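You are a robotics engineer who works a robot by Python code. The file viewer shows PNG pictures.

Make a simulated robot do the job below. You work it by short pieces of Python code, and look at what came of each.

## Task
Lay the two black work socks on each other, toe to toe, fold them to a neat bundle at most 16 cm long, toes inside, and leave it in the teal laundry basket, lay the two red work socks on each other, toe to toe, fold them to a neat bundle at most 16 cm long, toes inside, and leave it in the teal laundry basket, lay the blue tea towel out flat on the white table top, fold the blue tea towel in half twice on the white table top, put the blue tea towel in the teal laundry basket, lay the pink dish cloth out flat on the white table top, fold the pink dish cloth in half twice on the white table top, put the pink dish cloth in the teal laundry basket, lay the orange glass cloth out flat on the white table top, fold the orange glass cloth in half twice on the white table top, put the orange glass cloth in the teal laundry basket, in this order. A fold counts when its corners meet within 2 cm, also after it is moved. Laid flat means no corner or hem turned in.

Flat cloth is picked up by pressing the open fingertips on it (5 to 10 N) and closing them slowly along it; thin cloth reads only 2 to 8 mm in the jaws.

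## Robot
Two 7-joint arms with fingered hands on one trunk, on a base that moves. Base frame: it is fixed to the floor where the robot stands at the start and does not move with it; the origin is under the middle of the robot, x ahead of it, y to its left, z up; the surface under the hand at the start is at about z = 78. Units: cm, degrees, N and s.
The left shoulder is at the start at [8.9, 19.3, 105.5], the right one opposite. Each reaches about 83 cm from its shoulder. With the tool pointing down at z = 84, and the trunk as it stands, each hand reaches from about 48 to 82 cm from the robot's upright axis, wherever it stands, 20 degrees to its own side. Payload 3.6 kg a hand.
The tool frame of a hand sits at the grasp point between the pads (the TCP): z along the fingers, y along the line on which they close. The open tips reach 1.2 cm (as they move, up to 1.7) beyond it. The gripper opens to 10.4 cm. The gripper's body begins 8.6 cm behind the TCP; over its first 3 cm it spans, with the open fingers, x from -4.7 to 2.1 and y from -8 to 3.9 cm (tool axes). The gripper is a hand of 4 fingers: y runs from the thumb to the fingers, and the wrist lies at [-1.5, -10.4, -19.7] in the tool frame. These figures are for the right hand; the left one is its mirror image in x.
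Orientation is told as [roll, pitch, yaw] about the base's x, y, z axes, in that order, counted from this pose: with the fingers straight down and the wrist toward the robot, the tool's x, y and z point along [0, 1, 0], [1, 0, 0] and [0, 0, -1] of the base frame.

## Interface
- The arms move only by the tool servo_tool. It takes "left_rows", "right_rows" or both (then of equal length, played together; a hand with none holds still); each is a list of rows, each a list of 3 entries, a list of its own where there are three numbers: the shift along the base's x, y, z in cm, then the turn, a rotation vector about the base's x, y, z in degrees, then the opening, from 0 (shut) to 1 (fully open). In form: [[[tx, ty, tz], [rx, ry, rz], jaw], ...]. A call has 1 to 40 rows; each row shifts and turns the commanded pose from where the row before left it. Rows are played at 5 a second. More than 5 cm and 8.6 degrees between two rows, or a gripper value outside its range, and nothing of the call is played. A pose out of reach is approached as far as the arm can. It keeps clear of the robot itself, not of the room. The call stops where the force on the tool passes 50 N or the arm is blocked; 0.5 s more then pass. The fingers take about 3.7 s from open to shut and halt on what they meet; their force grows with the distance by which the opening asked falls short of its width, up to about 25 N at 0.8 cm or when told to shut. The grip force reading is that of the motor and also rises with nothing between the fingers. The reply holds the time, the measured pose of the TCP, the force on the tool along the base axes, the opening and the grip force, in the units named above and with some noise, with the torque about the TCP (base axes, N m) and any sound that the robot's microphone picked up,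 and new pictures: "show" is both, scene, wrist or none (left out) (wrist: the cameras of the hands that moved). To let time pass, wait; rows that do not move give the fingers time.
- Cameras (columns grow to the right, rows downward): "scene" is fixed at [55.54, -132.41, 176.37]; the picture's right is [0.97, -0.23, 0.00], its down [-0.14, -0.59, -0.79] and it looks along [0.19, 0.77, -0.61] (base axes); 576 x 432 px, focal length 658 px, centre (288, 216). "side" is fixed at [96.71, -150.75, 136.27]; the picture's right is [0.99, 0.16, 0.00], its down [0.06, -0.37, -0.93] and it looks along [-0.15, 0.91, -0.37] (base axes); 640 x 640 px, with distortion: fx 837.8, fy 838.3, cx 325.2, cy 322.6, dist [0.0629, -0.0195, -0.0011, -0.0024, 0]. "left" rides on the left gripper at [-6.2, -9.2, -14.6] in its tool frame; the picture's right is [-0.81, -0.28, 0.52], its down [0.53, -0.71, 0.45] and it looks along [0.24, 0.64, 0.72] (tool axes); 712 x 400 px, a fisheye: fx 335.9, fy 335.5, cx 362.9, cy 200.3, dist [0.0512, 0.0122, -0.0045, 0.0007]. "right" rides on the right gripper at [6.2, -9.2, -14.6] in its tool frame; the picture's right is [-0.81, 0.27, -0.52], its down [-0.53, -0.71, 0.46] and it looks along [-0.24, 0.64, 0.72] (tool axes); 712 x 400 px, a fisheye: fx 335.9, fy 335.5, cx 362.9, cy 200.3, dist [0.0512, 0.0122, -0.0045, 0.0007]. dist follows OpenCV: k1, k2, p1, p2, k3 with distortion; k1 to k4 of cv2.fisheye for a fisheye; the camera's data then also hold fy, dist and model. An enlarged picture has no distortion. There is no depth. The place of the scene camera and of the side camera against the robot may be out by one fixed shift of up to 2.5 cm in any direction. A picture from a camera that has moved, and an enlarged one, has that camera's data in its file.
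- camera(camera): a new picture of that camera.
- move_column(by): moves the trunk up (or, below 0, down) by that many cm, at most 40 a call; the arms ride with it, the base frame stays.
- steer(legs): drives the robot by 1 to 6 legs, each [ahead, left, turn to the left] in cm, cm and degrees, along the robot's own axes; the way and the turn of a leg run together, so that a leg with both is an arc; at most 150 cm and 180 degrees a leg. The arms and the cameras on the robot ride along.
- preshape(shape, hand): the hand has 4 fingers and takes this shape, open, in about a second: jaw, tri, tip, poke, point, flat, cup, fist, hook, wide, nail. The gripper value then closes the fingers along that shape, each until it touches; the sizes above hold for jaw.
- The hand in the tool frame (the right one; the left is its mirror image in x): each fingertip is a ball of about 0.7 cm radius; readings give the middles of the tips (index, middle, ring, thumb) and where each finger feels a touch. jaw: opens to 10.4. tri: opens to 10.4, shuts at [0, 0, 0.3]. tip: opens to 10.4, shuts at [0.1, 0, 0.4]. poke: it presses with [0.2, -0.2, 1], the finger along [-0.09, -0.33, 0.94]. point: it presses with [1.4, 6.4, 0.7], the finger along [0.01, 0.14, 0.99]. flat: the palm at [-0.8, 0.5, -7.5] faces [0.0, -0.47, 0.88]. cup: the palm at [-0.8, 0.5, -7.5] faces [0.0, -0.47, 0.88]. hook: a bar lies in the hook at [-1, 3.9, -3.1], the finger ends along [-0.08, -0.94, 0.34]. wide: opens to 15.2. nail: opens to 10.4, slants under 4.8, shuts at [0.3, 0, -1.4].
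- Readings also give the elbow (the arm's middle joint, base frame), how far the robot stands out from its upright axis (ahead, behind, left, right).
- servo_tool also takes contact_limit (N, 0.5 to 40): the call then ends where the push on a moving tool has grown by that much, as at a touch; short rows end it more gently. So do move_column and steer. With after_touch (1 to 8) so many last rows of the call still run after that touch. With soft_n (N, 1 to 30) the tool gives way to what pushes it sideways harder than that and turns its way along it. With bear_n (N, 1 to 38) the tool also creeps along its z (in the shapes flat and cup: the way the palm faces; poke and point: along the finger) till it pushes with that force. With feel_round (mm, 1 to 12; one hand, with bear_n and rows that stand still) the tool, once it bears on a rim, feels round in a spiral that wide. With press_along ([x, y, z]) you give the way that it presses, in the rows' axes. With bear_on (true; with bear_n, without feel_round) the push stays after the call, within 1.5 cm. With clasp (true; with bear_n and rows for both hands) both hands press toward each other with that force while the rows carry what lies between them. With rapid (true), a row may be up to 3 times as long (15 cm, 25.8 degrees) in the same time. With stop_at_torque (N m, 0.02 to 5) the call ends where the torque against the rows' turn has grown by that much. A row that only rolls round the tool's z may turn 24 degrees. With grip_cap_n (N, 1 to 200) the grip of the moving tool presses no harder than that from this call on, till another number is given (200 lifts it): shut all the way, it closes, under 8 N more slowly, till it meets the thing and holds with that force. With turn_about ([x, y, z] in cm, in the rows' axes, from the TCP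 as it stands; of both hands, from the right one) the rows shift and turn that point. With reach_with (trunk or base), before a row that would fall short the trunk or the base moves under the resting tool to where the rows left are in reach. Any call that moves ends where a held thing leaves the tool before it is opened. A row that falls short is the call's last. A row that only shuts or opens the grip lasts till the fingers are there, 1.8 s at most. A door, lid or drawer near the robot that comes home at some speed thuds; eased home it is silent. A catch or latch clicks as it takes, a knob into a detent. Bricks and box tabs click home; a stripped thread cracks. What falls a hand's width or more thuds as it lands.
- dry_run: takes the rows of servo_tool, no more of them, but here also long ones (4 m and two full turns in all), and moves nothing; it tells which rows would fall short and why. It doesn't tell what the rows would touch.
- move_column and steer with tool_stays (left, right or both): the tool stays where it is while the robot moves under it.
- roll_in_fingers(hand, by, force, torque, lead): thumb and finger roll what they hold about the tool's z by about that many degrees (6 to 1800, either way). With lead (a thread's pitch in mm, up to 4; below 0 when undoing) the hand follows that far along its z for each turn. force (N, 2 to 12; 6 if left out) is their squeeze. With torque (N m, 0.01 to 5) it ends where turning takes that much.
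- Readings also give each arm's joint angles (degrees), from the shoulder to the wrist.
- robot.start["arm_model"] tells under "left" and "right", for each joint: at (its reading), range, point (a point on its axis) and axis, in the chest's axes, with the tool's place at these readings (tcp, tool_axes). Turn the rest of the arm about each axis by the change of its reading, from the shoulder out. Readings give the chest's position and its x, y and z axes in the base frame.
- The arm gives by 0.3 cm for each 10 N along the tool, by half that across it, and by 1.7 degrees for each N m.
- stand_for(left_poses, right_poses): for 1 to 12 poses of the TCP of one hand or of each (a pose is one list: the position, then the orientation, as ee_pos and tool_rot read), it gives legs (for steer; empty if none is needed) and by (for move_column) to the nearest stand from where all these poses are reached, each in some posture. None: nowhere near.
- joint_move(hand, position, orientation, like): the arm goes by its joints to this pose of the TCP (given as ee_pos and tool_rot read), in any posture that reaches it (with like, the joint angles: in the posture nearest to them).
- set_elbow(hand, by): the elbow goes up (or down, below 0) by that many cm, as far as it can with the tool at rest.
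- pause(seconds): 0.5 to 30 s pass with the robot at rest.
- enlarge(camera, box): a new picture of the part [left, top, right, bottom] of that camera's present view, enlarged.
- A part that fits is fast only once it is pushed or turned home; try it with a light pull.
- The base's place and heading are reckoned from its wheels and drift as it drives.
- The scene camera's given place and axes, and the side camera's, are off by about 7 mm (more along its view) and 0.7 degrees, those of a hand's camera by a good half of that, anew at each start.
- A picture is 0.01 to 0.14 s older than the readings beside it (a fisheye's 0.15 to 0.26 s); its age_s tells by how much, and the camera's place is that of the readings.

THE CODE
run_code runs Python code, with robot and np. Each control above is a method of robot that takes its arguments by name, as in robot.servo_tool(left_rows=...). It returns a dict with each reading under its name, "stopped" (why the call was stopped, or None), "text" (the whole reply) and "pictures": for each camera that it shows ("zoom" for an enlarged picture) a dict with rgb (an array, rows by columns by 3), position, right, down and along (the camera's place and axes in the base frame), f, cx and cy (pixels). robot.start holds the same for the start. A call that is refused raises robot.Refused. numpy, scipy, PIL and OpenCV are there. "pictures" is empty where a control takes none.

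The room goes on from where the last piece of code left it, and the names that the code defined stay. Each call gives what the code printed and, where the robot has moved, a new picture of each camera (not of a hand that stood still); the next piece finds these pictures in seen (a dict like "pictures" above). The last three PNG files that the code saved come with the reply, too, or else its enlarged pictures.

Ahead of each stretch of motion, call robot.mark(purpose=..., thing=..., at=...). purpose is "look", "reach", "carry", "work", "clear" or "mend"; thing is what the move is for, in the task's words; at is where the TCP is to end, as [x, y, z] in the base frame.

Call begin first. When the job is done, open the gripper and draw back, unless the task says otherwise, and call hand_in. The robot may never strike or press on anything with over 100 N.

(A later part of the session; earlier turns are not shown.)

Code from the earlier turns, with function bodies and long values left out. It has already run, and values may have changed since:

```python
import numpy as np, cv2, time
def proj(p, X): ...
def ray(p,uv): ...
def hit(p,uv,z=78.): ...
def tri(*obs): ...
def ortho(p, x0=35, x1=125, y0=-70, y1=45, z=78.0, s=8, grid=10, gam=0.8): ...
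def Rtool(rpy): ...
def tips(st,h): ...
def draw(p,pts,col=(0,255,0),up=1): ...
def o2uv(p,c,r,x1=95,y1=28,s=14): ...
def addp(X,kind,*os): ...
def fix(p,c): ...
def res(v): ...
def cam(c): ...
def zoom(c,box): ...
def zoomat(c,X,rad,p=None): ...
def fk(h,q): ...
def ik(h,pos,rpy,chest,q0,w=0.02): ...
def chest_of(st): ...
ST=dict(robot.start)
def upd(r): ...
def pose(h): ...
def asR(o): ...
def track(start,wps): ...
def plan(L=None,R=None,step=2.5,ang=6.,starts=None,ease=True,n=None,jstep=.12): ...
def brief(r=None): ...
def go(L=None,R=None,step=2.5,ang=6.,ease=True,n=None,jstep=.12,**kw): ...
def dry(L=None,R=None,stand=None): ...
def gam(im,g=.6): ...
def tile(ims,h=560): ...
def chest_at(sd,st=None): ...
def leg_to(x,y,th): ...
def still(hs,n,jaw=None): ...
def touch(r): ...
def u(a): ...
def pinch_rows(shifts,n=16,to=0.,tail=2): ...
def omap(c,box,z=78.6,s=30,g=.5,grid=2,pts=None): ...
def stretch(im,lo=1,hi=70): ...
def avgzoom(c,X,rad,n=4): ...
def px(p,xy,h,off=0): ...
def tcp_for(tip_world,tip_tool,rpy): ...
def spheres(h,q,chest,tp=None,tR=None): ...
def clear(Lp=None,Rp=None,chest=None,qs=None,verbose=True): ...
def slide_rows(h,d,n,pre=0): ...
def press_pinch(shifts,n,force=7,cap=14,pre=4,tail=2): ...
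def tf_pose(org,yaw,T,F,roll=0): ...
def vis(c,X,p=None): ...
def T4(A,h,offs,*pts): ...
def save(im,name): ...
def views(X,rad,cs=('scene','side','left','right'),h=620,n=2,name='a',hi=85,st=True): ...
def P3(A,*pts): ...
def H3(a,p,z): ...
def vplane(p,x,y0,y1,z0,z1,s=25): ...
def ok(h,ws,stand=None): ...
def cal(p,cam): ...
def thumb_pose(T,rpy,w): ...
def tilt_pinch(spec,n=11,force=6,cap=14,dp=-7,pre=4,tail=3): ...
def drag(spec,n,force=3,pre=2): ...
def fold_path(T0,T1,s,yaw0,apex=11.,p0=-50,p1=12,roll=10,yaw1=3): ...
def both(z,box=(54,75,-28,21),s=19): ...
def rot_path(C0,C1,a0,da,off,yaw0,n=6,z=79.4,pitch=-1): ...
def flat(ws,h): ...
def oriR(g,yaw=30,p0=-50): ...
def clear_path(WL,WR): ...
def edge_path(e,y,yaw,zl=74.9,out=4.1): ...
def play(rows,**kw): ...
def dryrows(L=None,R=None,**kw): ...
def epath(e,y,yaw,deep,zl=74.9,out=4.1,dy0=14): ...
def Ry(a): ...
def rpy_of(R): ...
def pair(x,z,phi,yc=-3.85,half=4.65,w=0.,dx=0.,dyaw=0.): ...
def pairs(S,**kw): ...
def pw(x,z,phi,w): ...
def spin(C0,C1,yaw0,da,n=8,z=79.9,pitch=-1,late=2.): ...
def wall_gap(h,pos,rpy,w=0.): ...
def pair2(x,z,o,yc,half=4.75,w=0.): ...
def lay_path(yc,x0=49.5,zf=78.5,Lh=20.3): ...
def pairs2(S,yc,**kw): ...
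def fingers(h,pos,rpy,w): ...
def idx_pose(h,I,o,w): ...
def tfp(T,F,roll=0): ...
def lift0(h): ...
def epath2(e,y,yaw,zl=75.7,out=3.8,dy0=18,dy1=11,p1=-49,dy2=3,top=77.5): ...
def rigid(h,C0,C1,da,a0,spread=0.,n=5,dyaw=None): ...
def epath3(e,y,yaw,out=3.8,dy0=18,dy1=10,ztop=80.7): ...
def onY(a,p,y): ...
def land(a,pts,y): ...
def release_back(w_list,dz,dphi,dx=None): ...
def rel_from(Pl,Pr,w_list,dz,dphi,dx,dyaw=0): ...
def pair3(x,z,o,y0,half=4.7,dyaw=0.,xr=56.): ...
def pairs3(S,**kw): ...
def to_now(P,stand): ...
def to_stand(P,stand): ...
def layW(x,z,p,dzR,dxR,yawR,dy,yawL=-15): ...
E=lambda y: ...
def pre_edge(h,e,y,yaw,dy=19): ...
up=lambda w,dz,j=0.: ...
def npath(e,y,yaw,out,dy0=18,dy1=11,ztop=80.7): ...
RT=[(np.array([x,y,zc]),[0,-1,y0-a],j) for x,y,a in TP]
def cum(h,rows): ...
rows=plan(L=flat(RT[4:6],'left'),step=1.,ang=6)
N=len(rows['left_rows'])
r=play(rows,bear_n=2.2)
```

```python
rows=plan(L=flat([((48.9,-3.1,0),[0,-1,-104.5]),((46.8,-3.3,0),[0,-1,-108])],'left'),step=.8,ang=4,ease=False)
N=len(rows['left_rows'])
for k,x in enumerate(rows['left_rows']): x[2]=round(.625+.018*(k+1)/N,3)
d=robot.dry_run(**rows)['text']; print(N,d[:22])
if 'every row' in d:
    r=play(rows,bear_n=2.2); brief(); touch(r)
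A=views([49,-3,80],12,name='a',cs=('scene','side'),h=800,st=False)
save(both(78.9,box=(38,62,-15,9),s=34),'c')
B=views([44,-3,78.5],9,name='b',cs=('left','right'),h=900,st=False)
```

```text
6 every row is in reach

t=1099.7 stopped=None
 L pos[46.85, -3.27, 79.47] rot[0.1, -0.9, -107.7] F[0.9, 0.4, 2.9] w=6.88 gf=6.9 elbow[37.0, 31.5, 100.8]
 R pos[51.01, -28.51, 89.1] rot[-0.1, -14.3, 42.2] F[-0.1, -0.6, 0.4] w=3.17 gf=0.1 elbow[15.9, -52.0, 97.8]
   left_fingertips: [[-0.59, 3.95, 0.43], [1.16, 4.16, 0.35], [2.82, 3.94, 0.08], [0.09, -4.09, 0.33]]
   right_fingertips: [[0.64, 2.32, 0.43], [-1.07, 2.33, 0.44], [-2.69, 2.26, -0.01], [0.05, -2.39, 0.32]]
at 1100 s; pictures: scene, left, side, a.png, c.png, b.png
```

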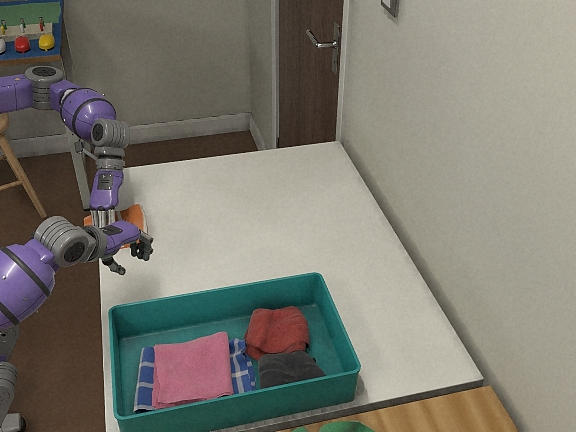

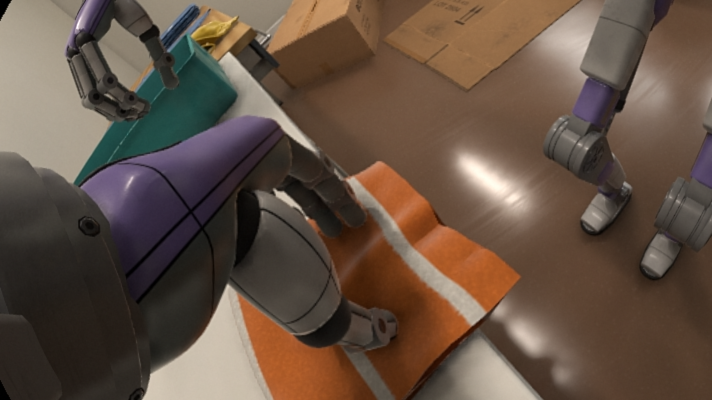

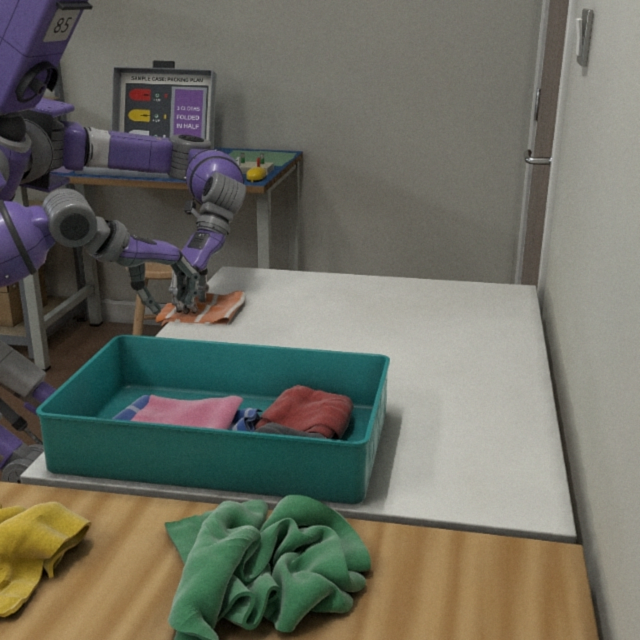

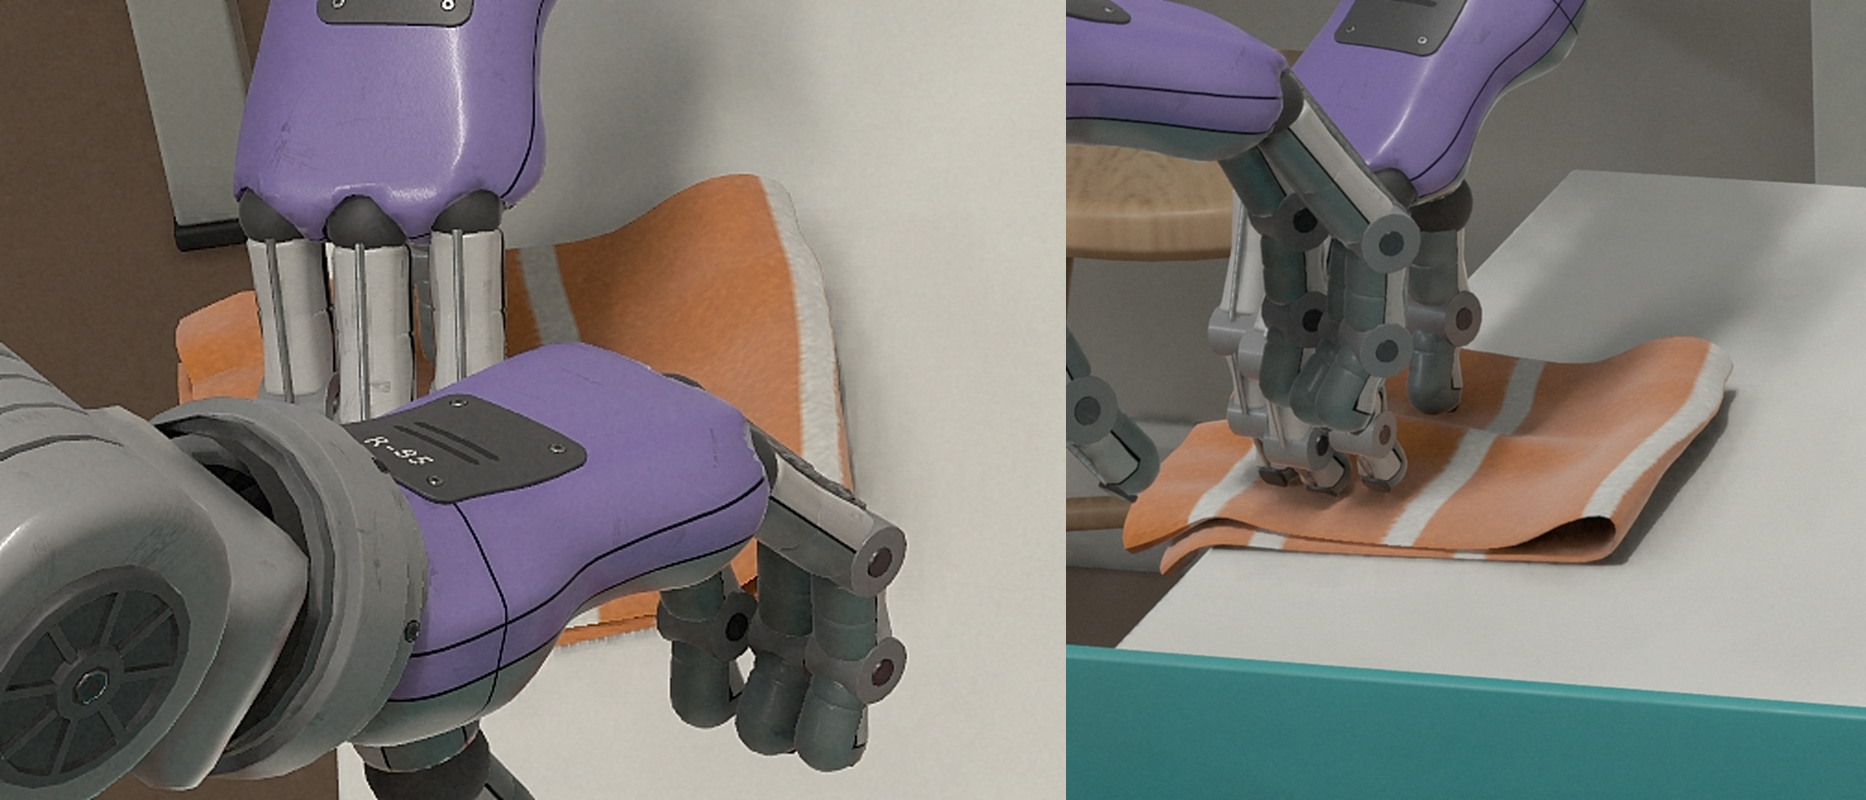

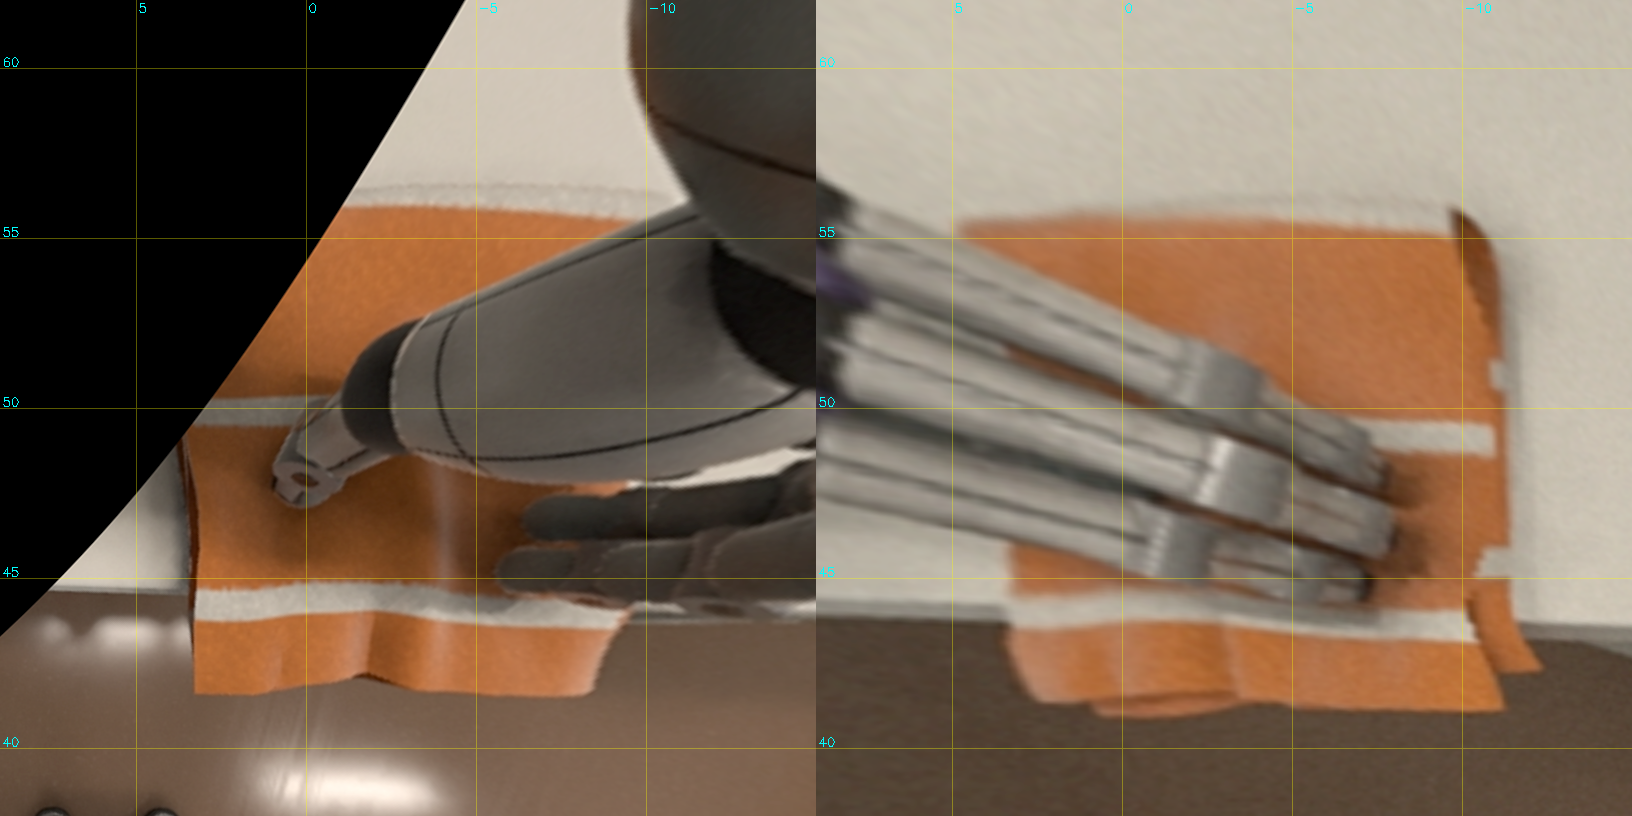

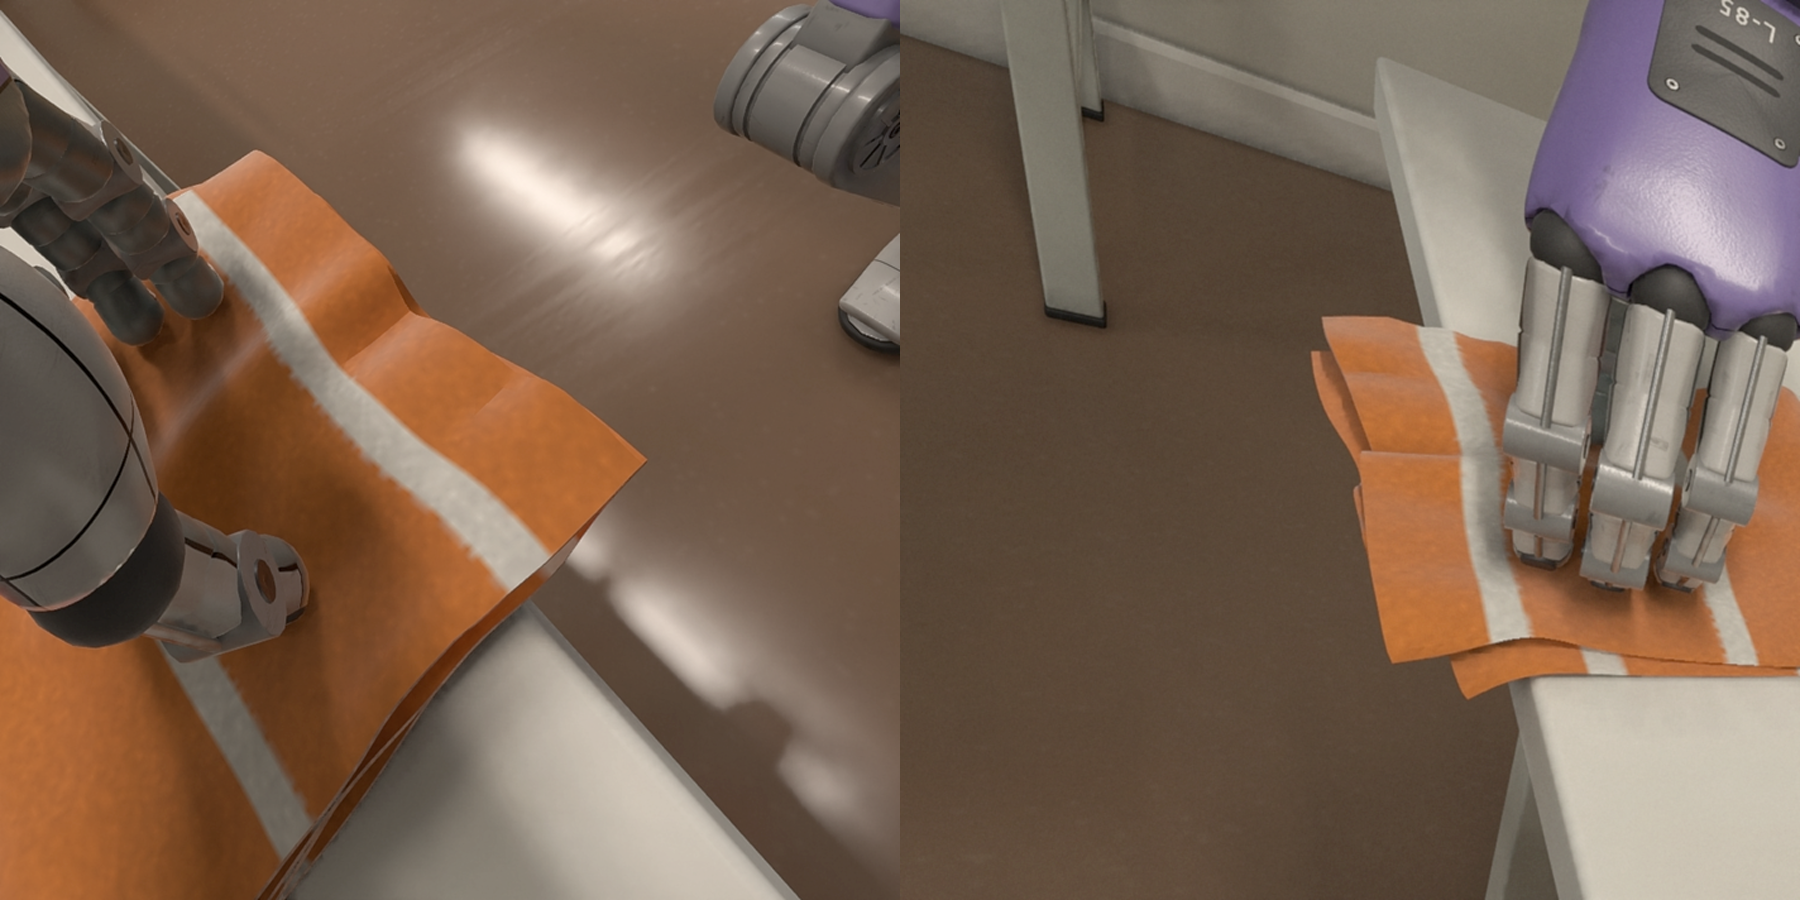

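```python
yc=-3.3; yL,yR=yc+4.6,yc-4.6; eL,eR=E(yL),E(yR)
pl=np.array(ST['left_ee_pos'])
WL=[(pl+[0,0,2.6],[0,-1,-107],.643),((47,1,85.5),[0,-6,-85],.58),((44.5,5,85),[0,-22,-58],.5)]+npath(eL,yL,-31,4.6,20,13,ztop=81.2)
WR=[((50.6,-27.5,89),[0,-14,42],.31),((48.5,-21,87.5),[0,-17,44],.35),((45,-13,85),[0,-25,49],.42)]+npath(eR,yR,31,4.6,20,13,ztop=81.2)
d=dryrows(L=WL[:4],R=WR[:4],step=2.2,ang=6.5,jstep=.055); print(d); print(dryrows(L=WL,R=WR,step=2.2,ang=6.5,jstep=.07)); clear_path(WL,WR)
if 'every row' in d:
    robot.mark(purpose='reach',thing='orange glass cloth',at=[44,-3.3,79])
    r=go(L=WL[:4],R=WR[:4],step=2.2,ang=6.5,jstep=.055); touch(r)
    B=views([43,-3,78],9,name='b',cs=('left','right'),h=940,st=False)
    C=views([42.5,2,78],4,name='c',cs=('left','right','scene'),h=620,st=True,hi=95)
    A=views([48,-4,79],10,name='a',cs=('scene','side'),h=800,st=False)
```

```text
N=15 every row is in reach
N=25 every row is in reach
(14.8, 'fingers', 'fingers') (10.4, 'fingers', 'fingers') (7.7, 'fingers', 'fingers') (2.4, 'fingers', 'fingers') (3.2, 'fingers', 'fingers') (1.7, 'fingers', 'fingers') (1.7, 'fingers', 'fingers') (2.2, 'fingers', 'fingers') (1.8, 'fingers', 'fingers') (2.4, 'fingers', 'fingers') (2.7, 'fingers', 'fingers') 
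t=1103.8 stopped=None
 L pos[41.25, 1.75, 80.65] rot[0.2, -41.3, -51.4] F[0.3, 0.4, 0.0] w=4.79 gf=0.1 elbow[16.0, 44.2, 92.9]
 R pos[40.94, -8.4, 80.71] rot[-0.1, -40.9, 51.0] F[-1.6, -1.4, 0.8] w=4.63 gf=0.0 elbow[9.3, -46.5, 85.9]
   left_fingertips: [[-0.55, 3.11, 0.39], [1.09, 3.16, 0.38], [2.91, 3.25, 0.03], [0.0, -3.18, 0.37]]
   right_fingertips: [[0.63, 3.02, 0.4], [-1.1, 3.05, 0.41], [-2.74, 3.09, 0.02], [-0.02, -3.1, 0.31]]
at 1104 s; pictures: scene, right, left, side, b.png, c.png, a.png
```

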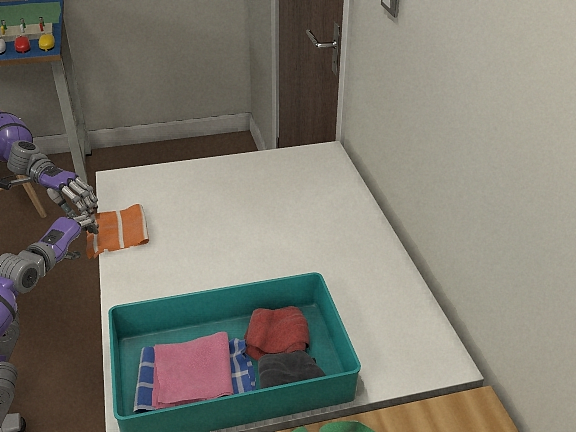

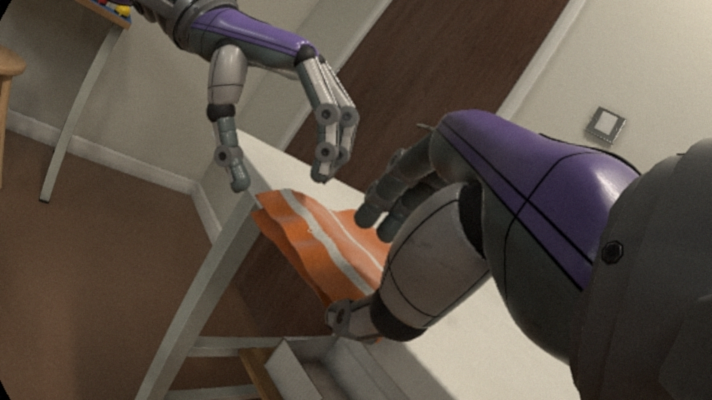

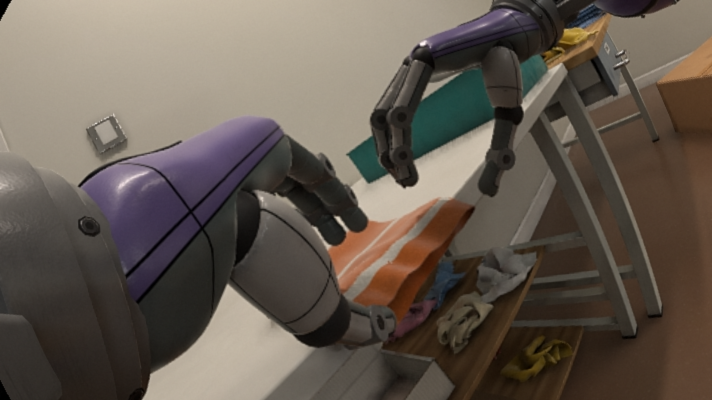

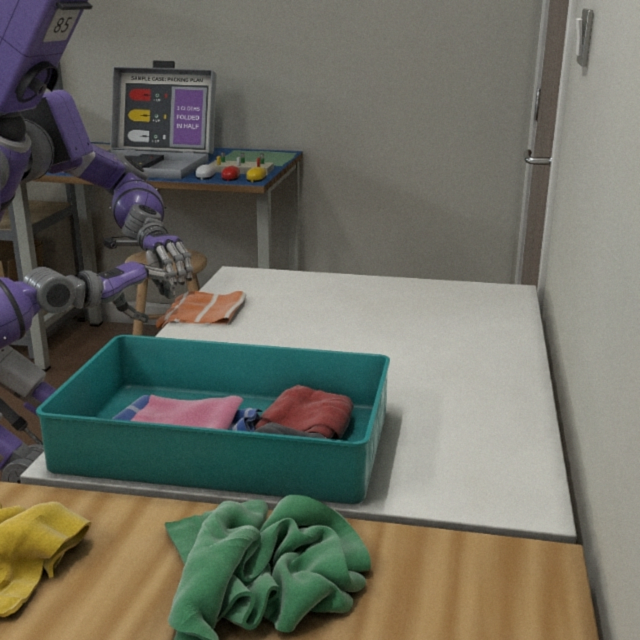

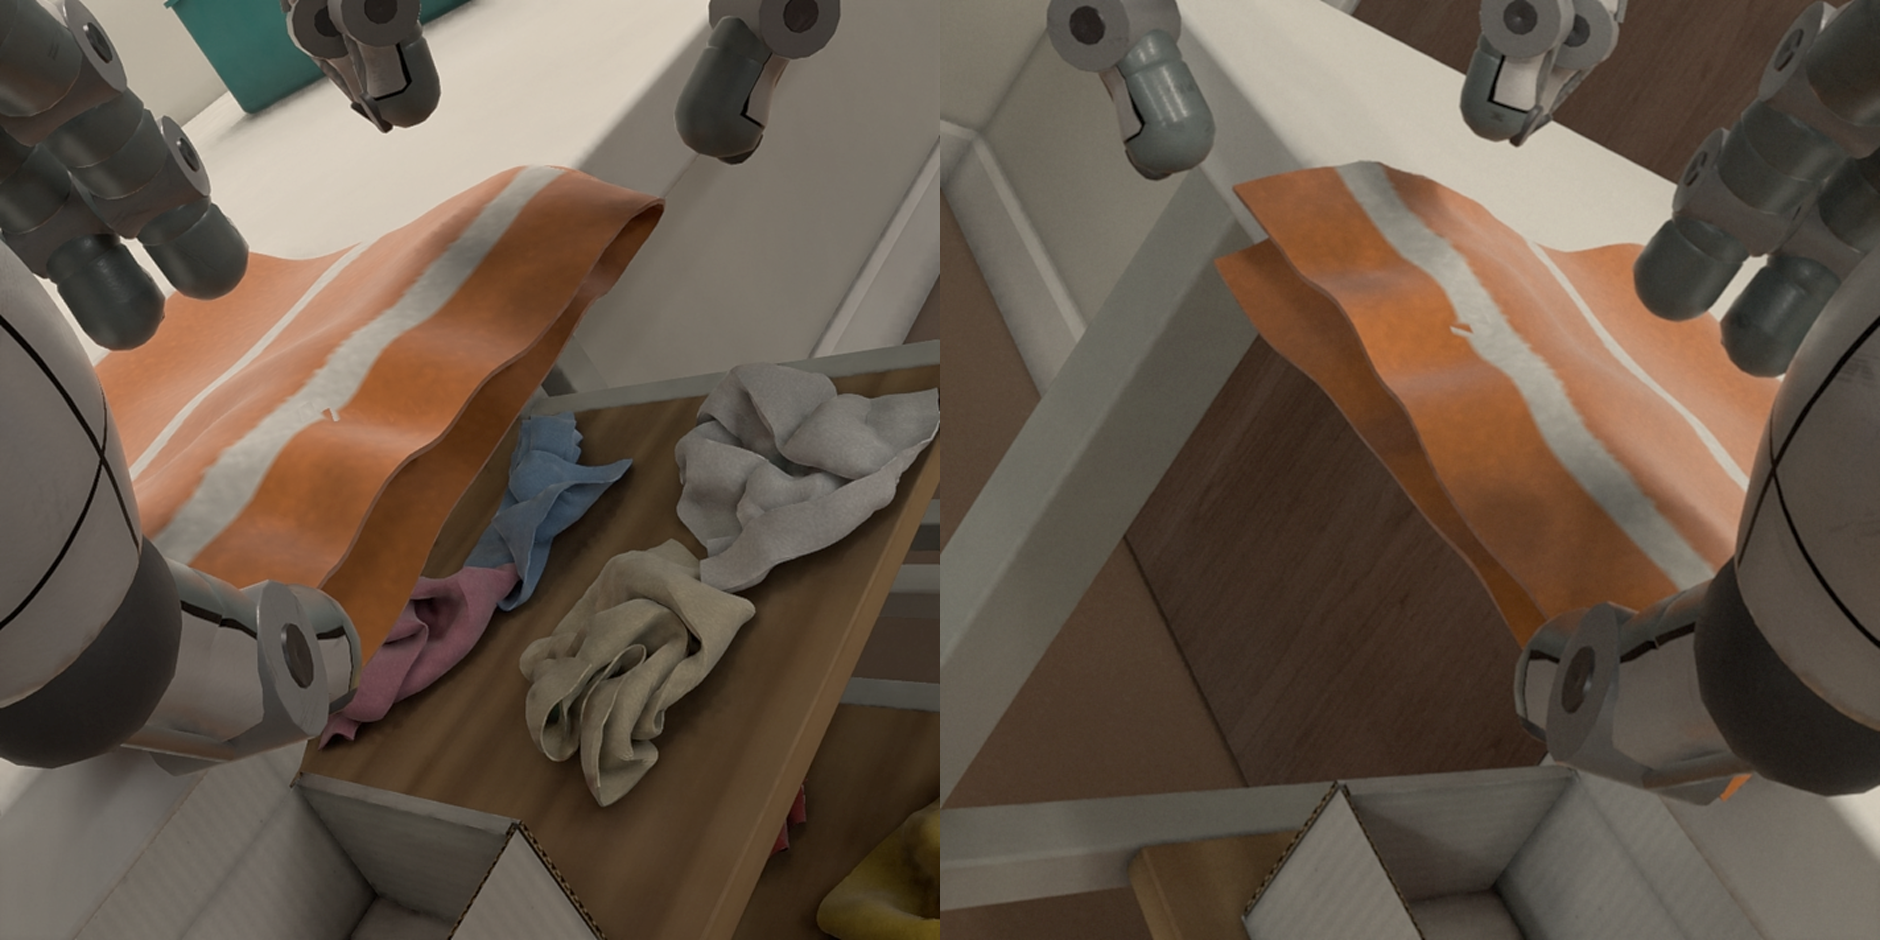

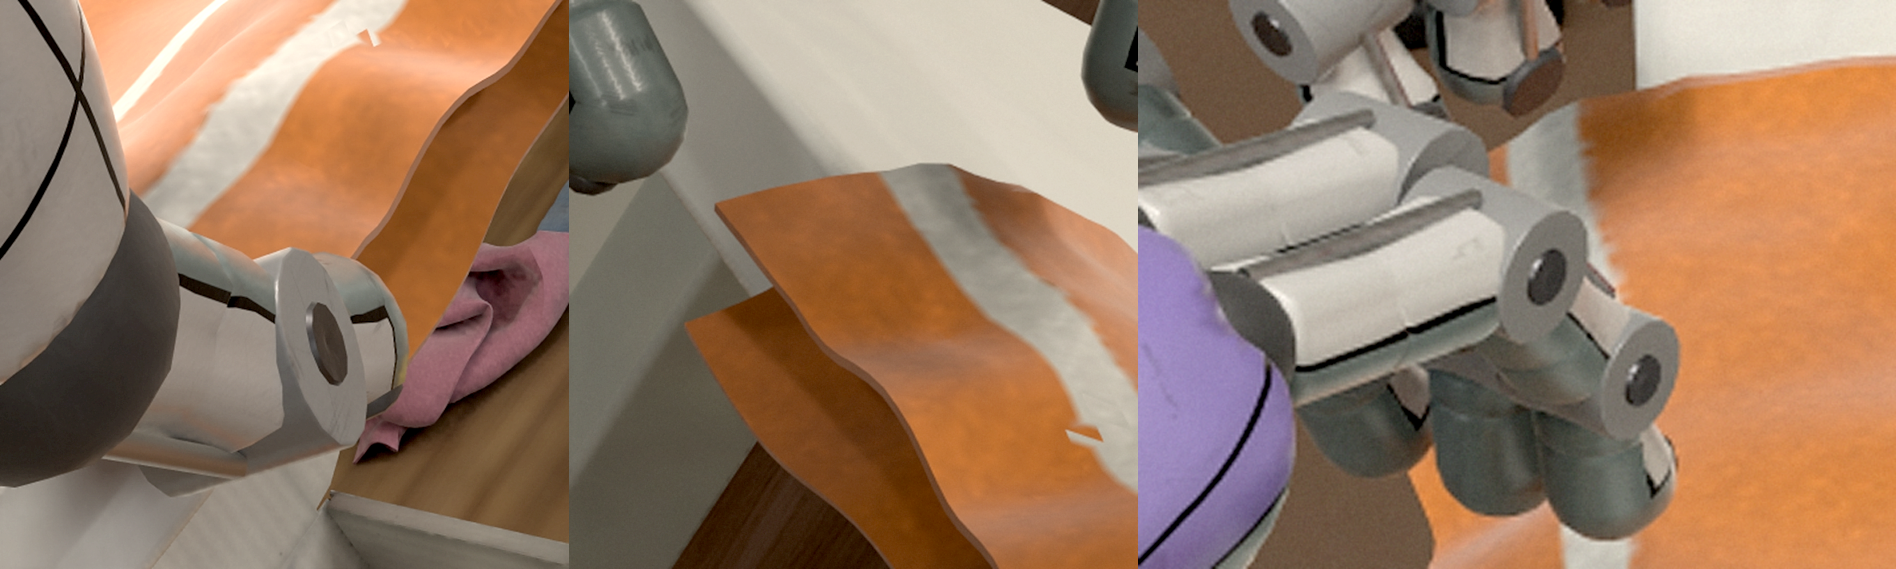

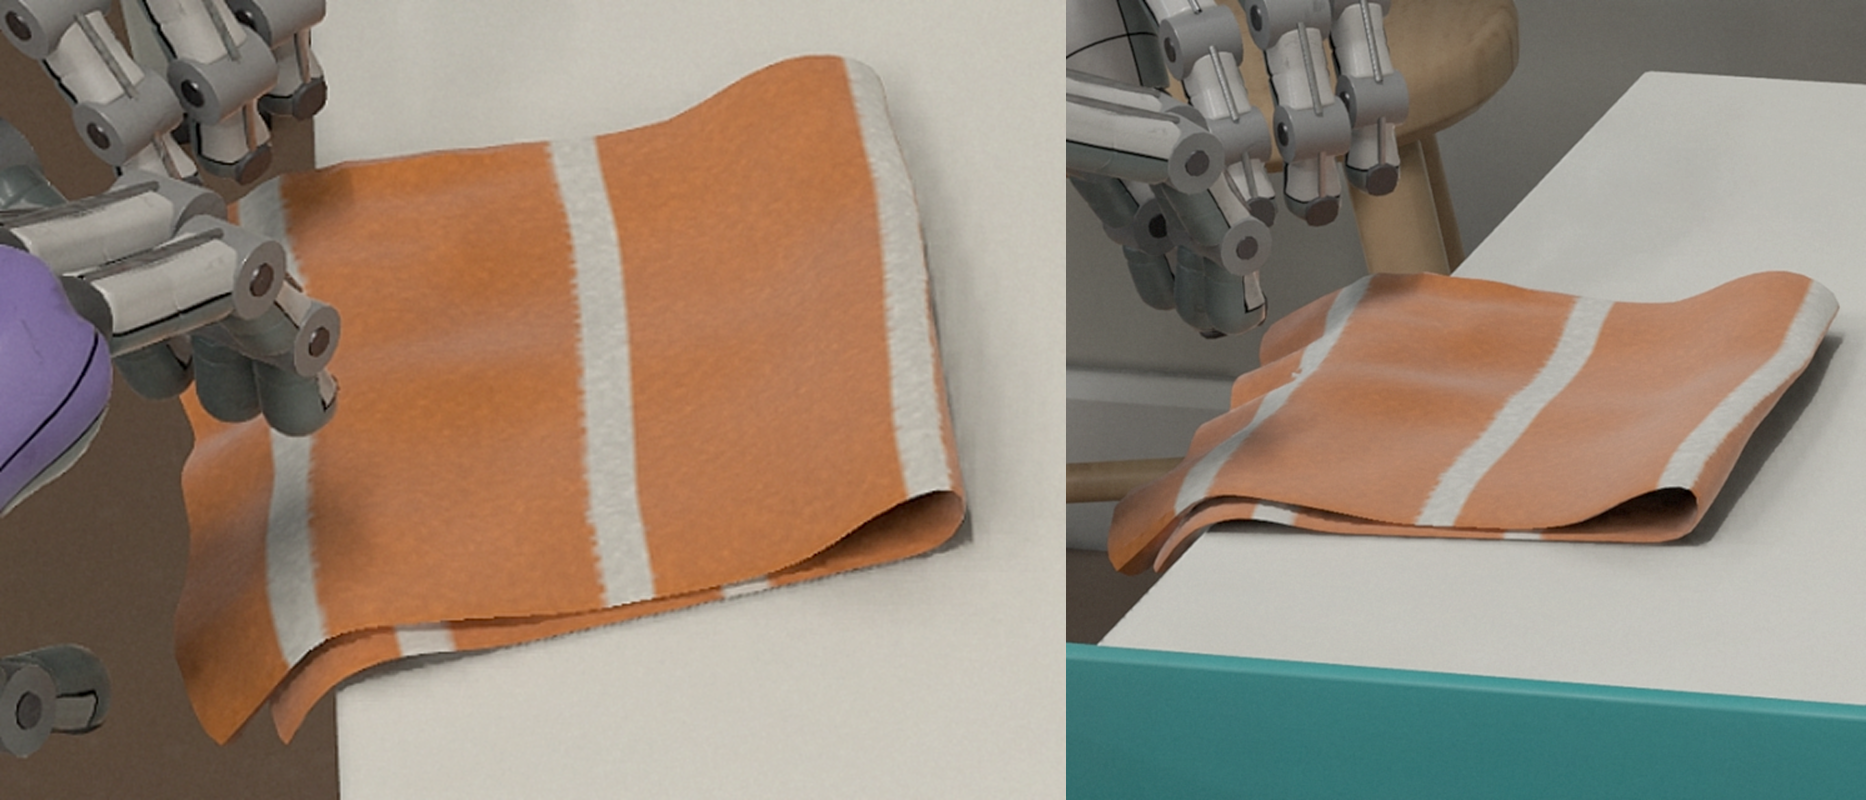

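```python
r=go(L=WL[4:7],R=WR[4:7],step=1.4,ang=6,jstep=.055)
B=views([43,-3,78],9,name='c',cs=('left','right'),h=940,st=False)
r=go(L=WL[7:],R=WR[7:],step=.7,ang=6,jstep=.055,ease=False); touch(r)
B=views([43.3,-3.3,78.3],8,name='b',cs=('left','right'),h=940,st=False)
A=views([43.5,-8,78],5,name='a',cs=('scene','side'),h=700,st=False)
```

```text
t=1106.1 stopped=None
 L pos[47.04, -0.07, 77.73] rot[-0.4, -52.0, -30.9] F[0.3, 0.4, -0.1] w=7.88 gf=0.0 elbow[10.8, 35.0, 80.6]
 R pos[46.78, -6.55, 77.8] rot[0.3, -52.0, 31.0] F[-2.8, -1.8, 1.6] w=7.87 gf=0.1 elbow[3.5, -32.4, 76.7]
t=1107.9 stopped=None
 L pos[44.78, 0.56, 79.77] rot[0.3, -51.8, -31.0] F[0.2, 0.3, -0.1] w=4.55 gf=5.5 elbow[9.7, 36.4, 81.7]
 R pos[44.49, -7.04, 79.73] rot[-0.3, -51.8, 31.0] F[-3.0, -1.8, 1.6] w=4.45 gf=0.0 elbow[1.2, -32.3, 77.2]
   left_fingertips: [[-0.62, 3.01, 0.42], [1.17, 2.83, 0.27], [2.8, 2.69, -0.04], [-0.01, -2.99, 0.3]]
   right_fingertips: [[0.56, 3.03, 0.29], [-1.1, 2.77, 0.38], [-2.7, 2.91, 0.07], [-0.06, -3.1, 0.29]]
at 1108 s; pictures: scene, right, left, side, c.png, b.png, a.png
```

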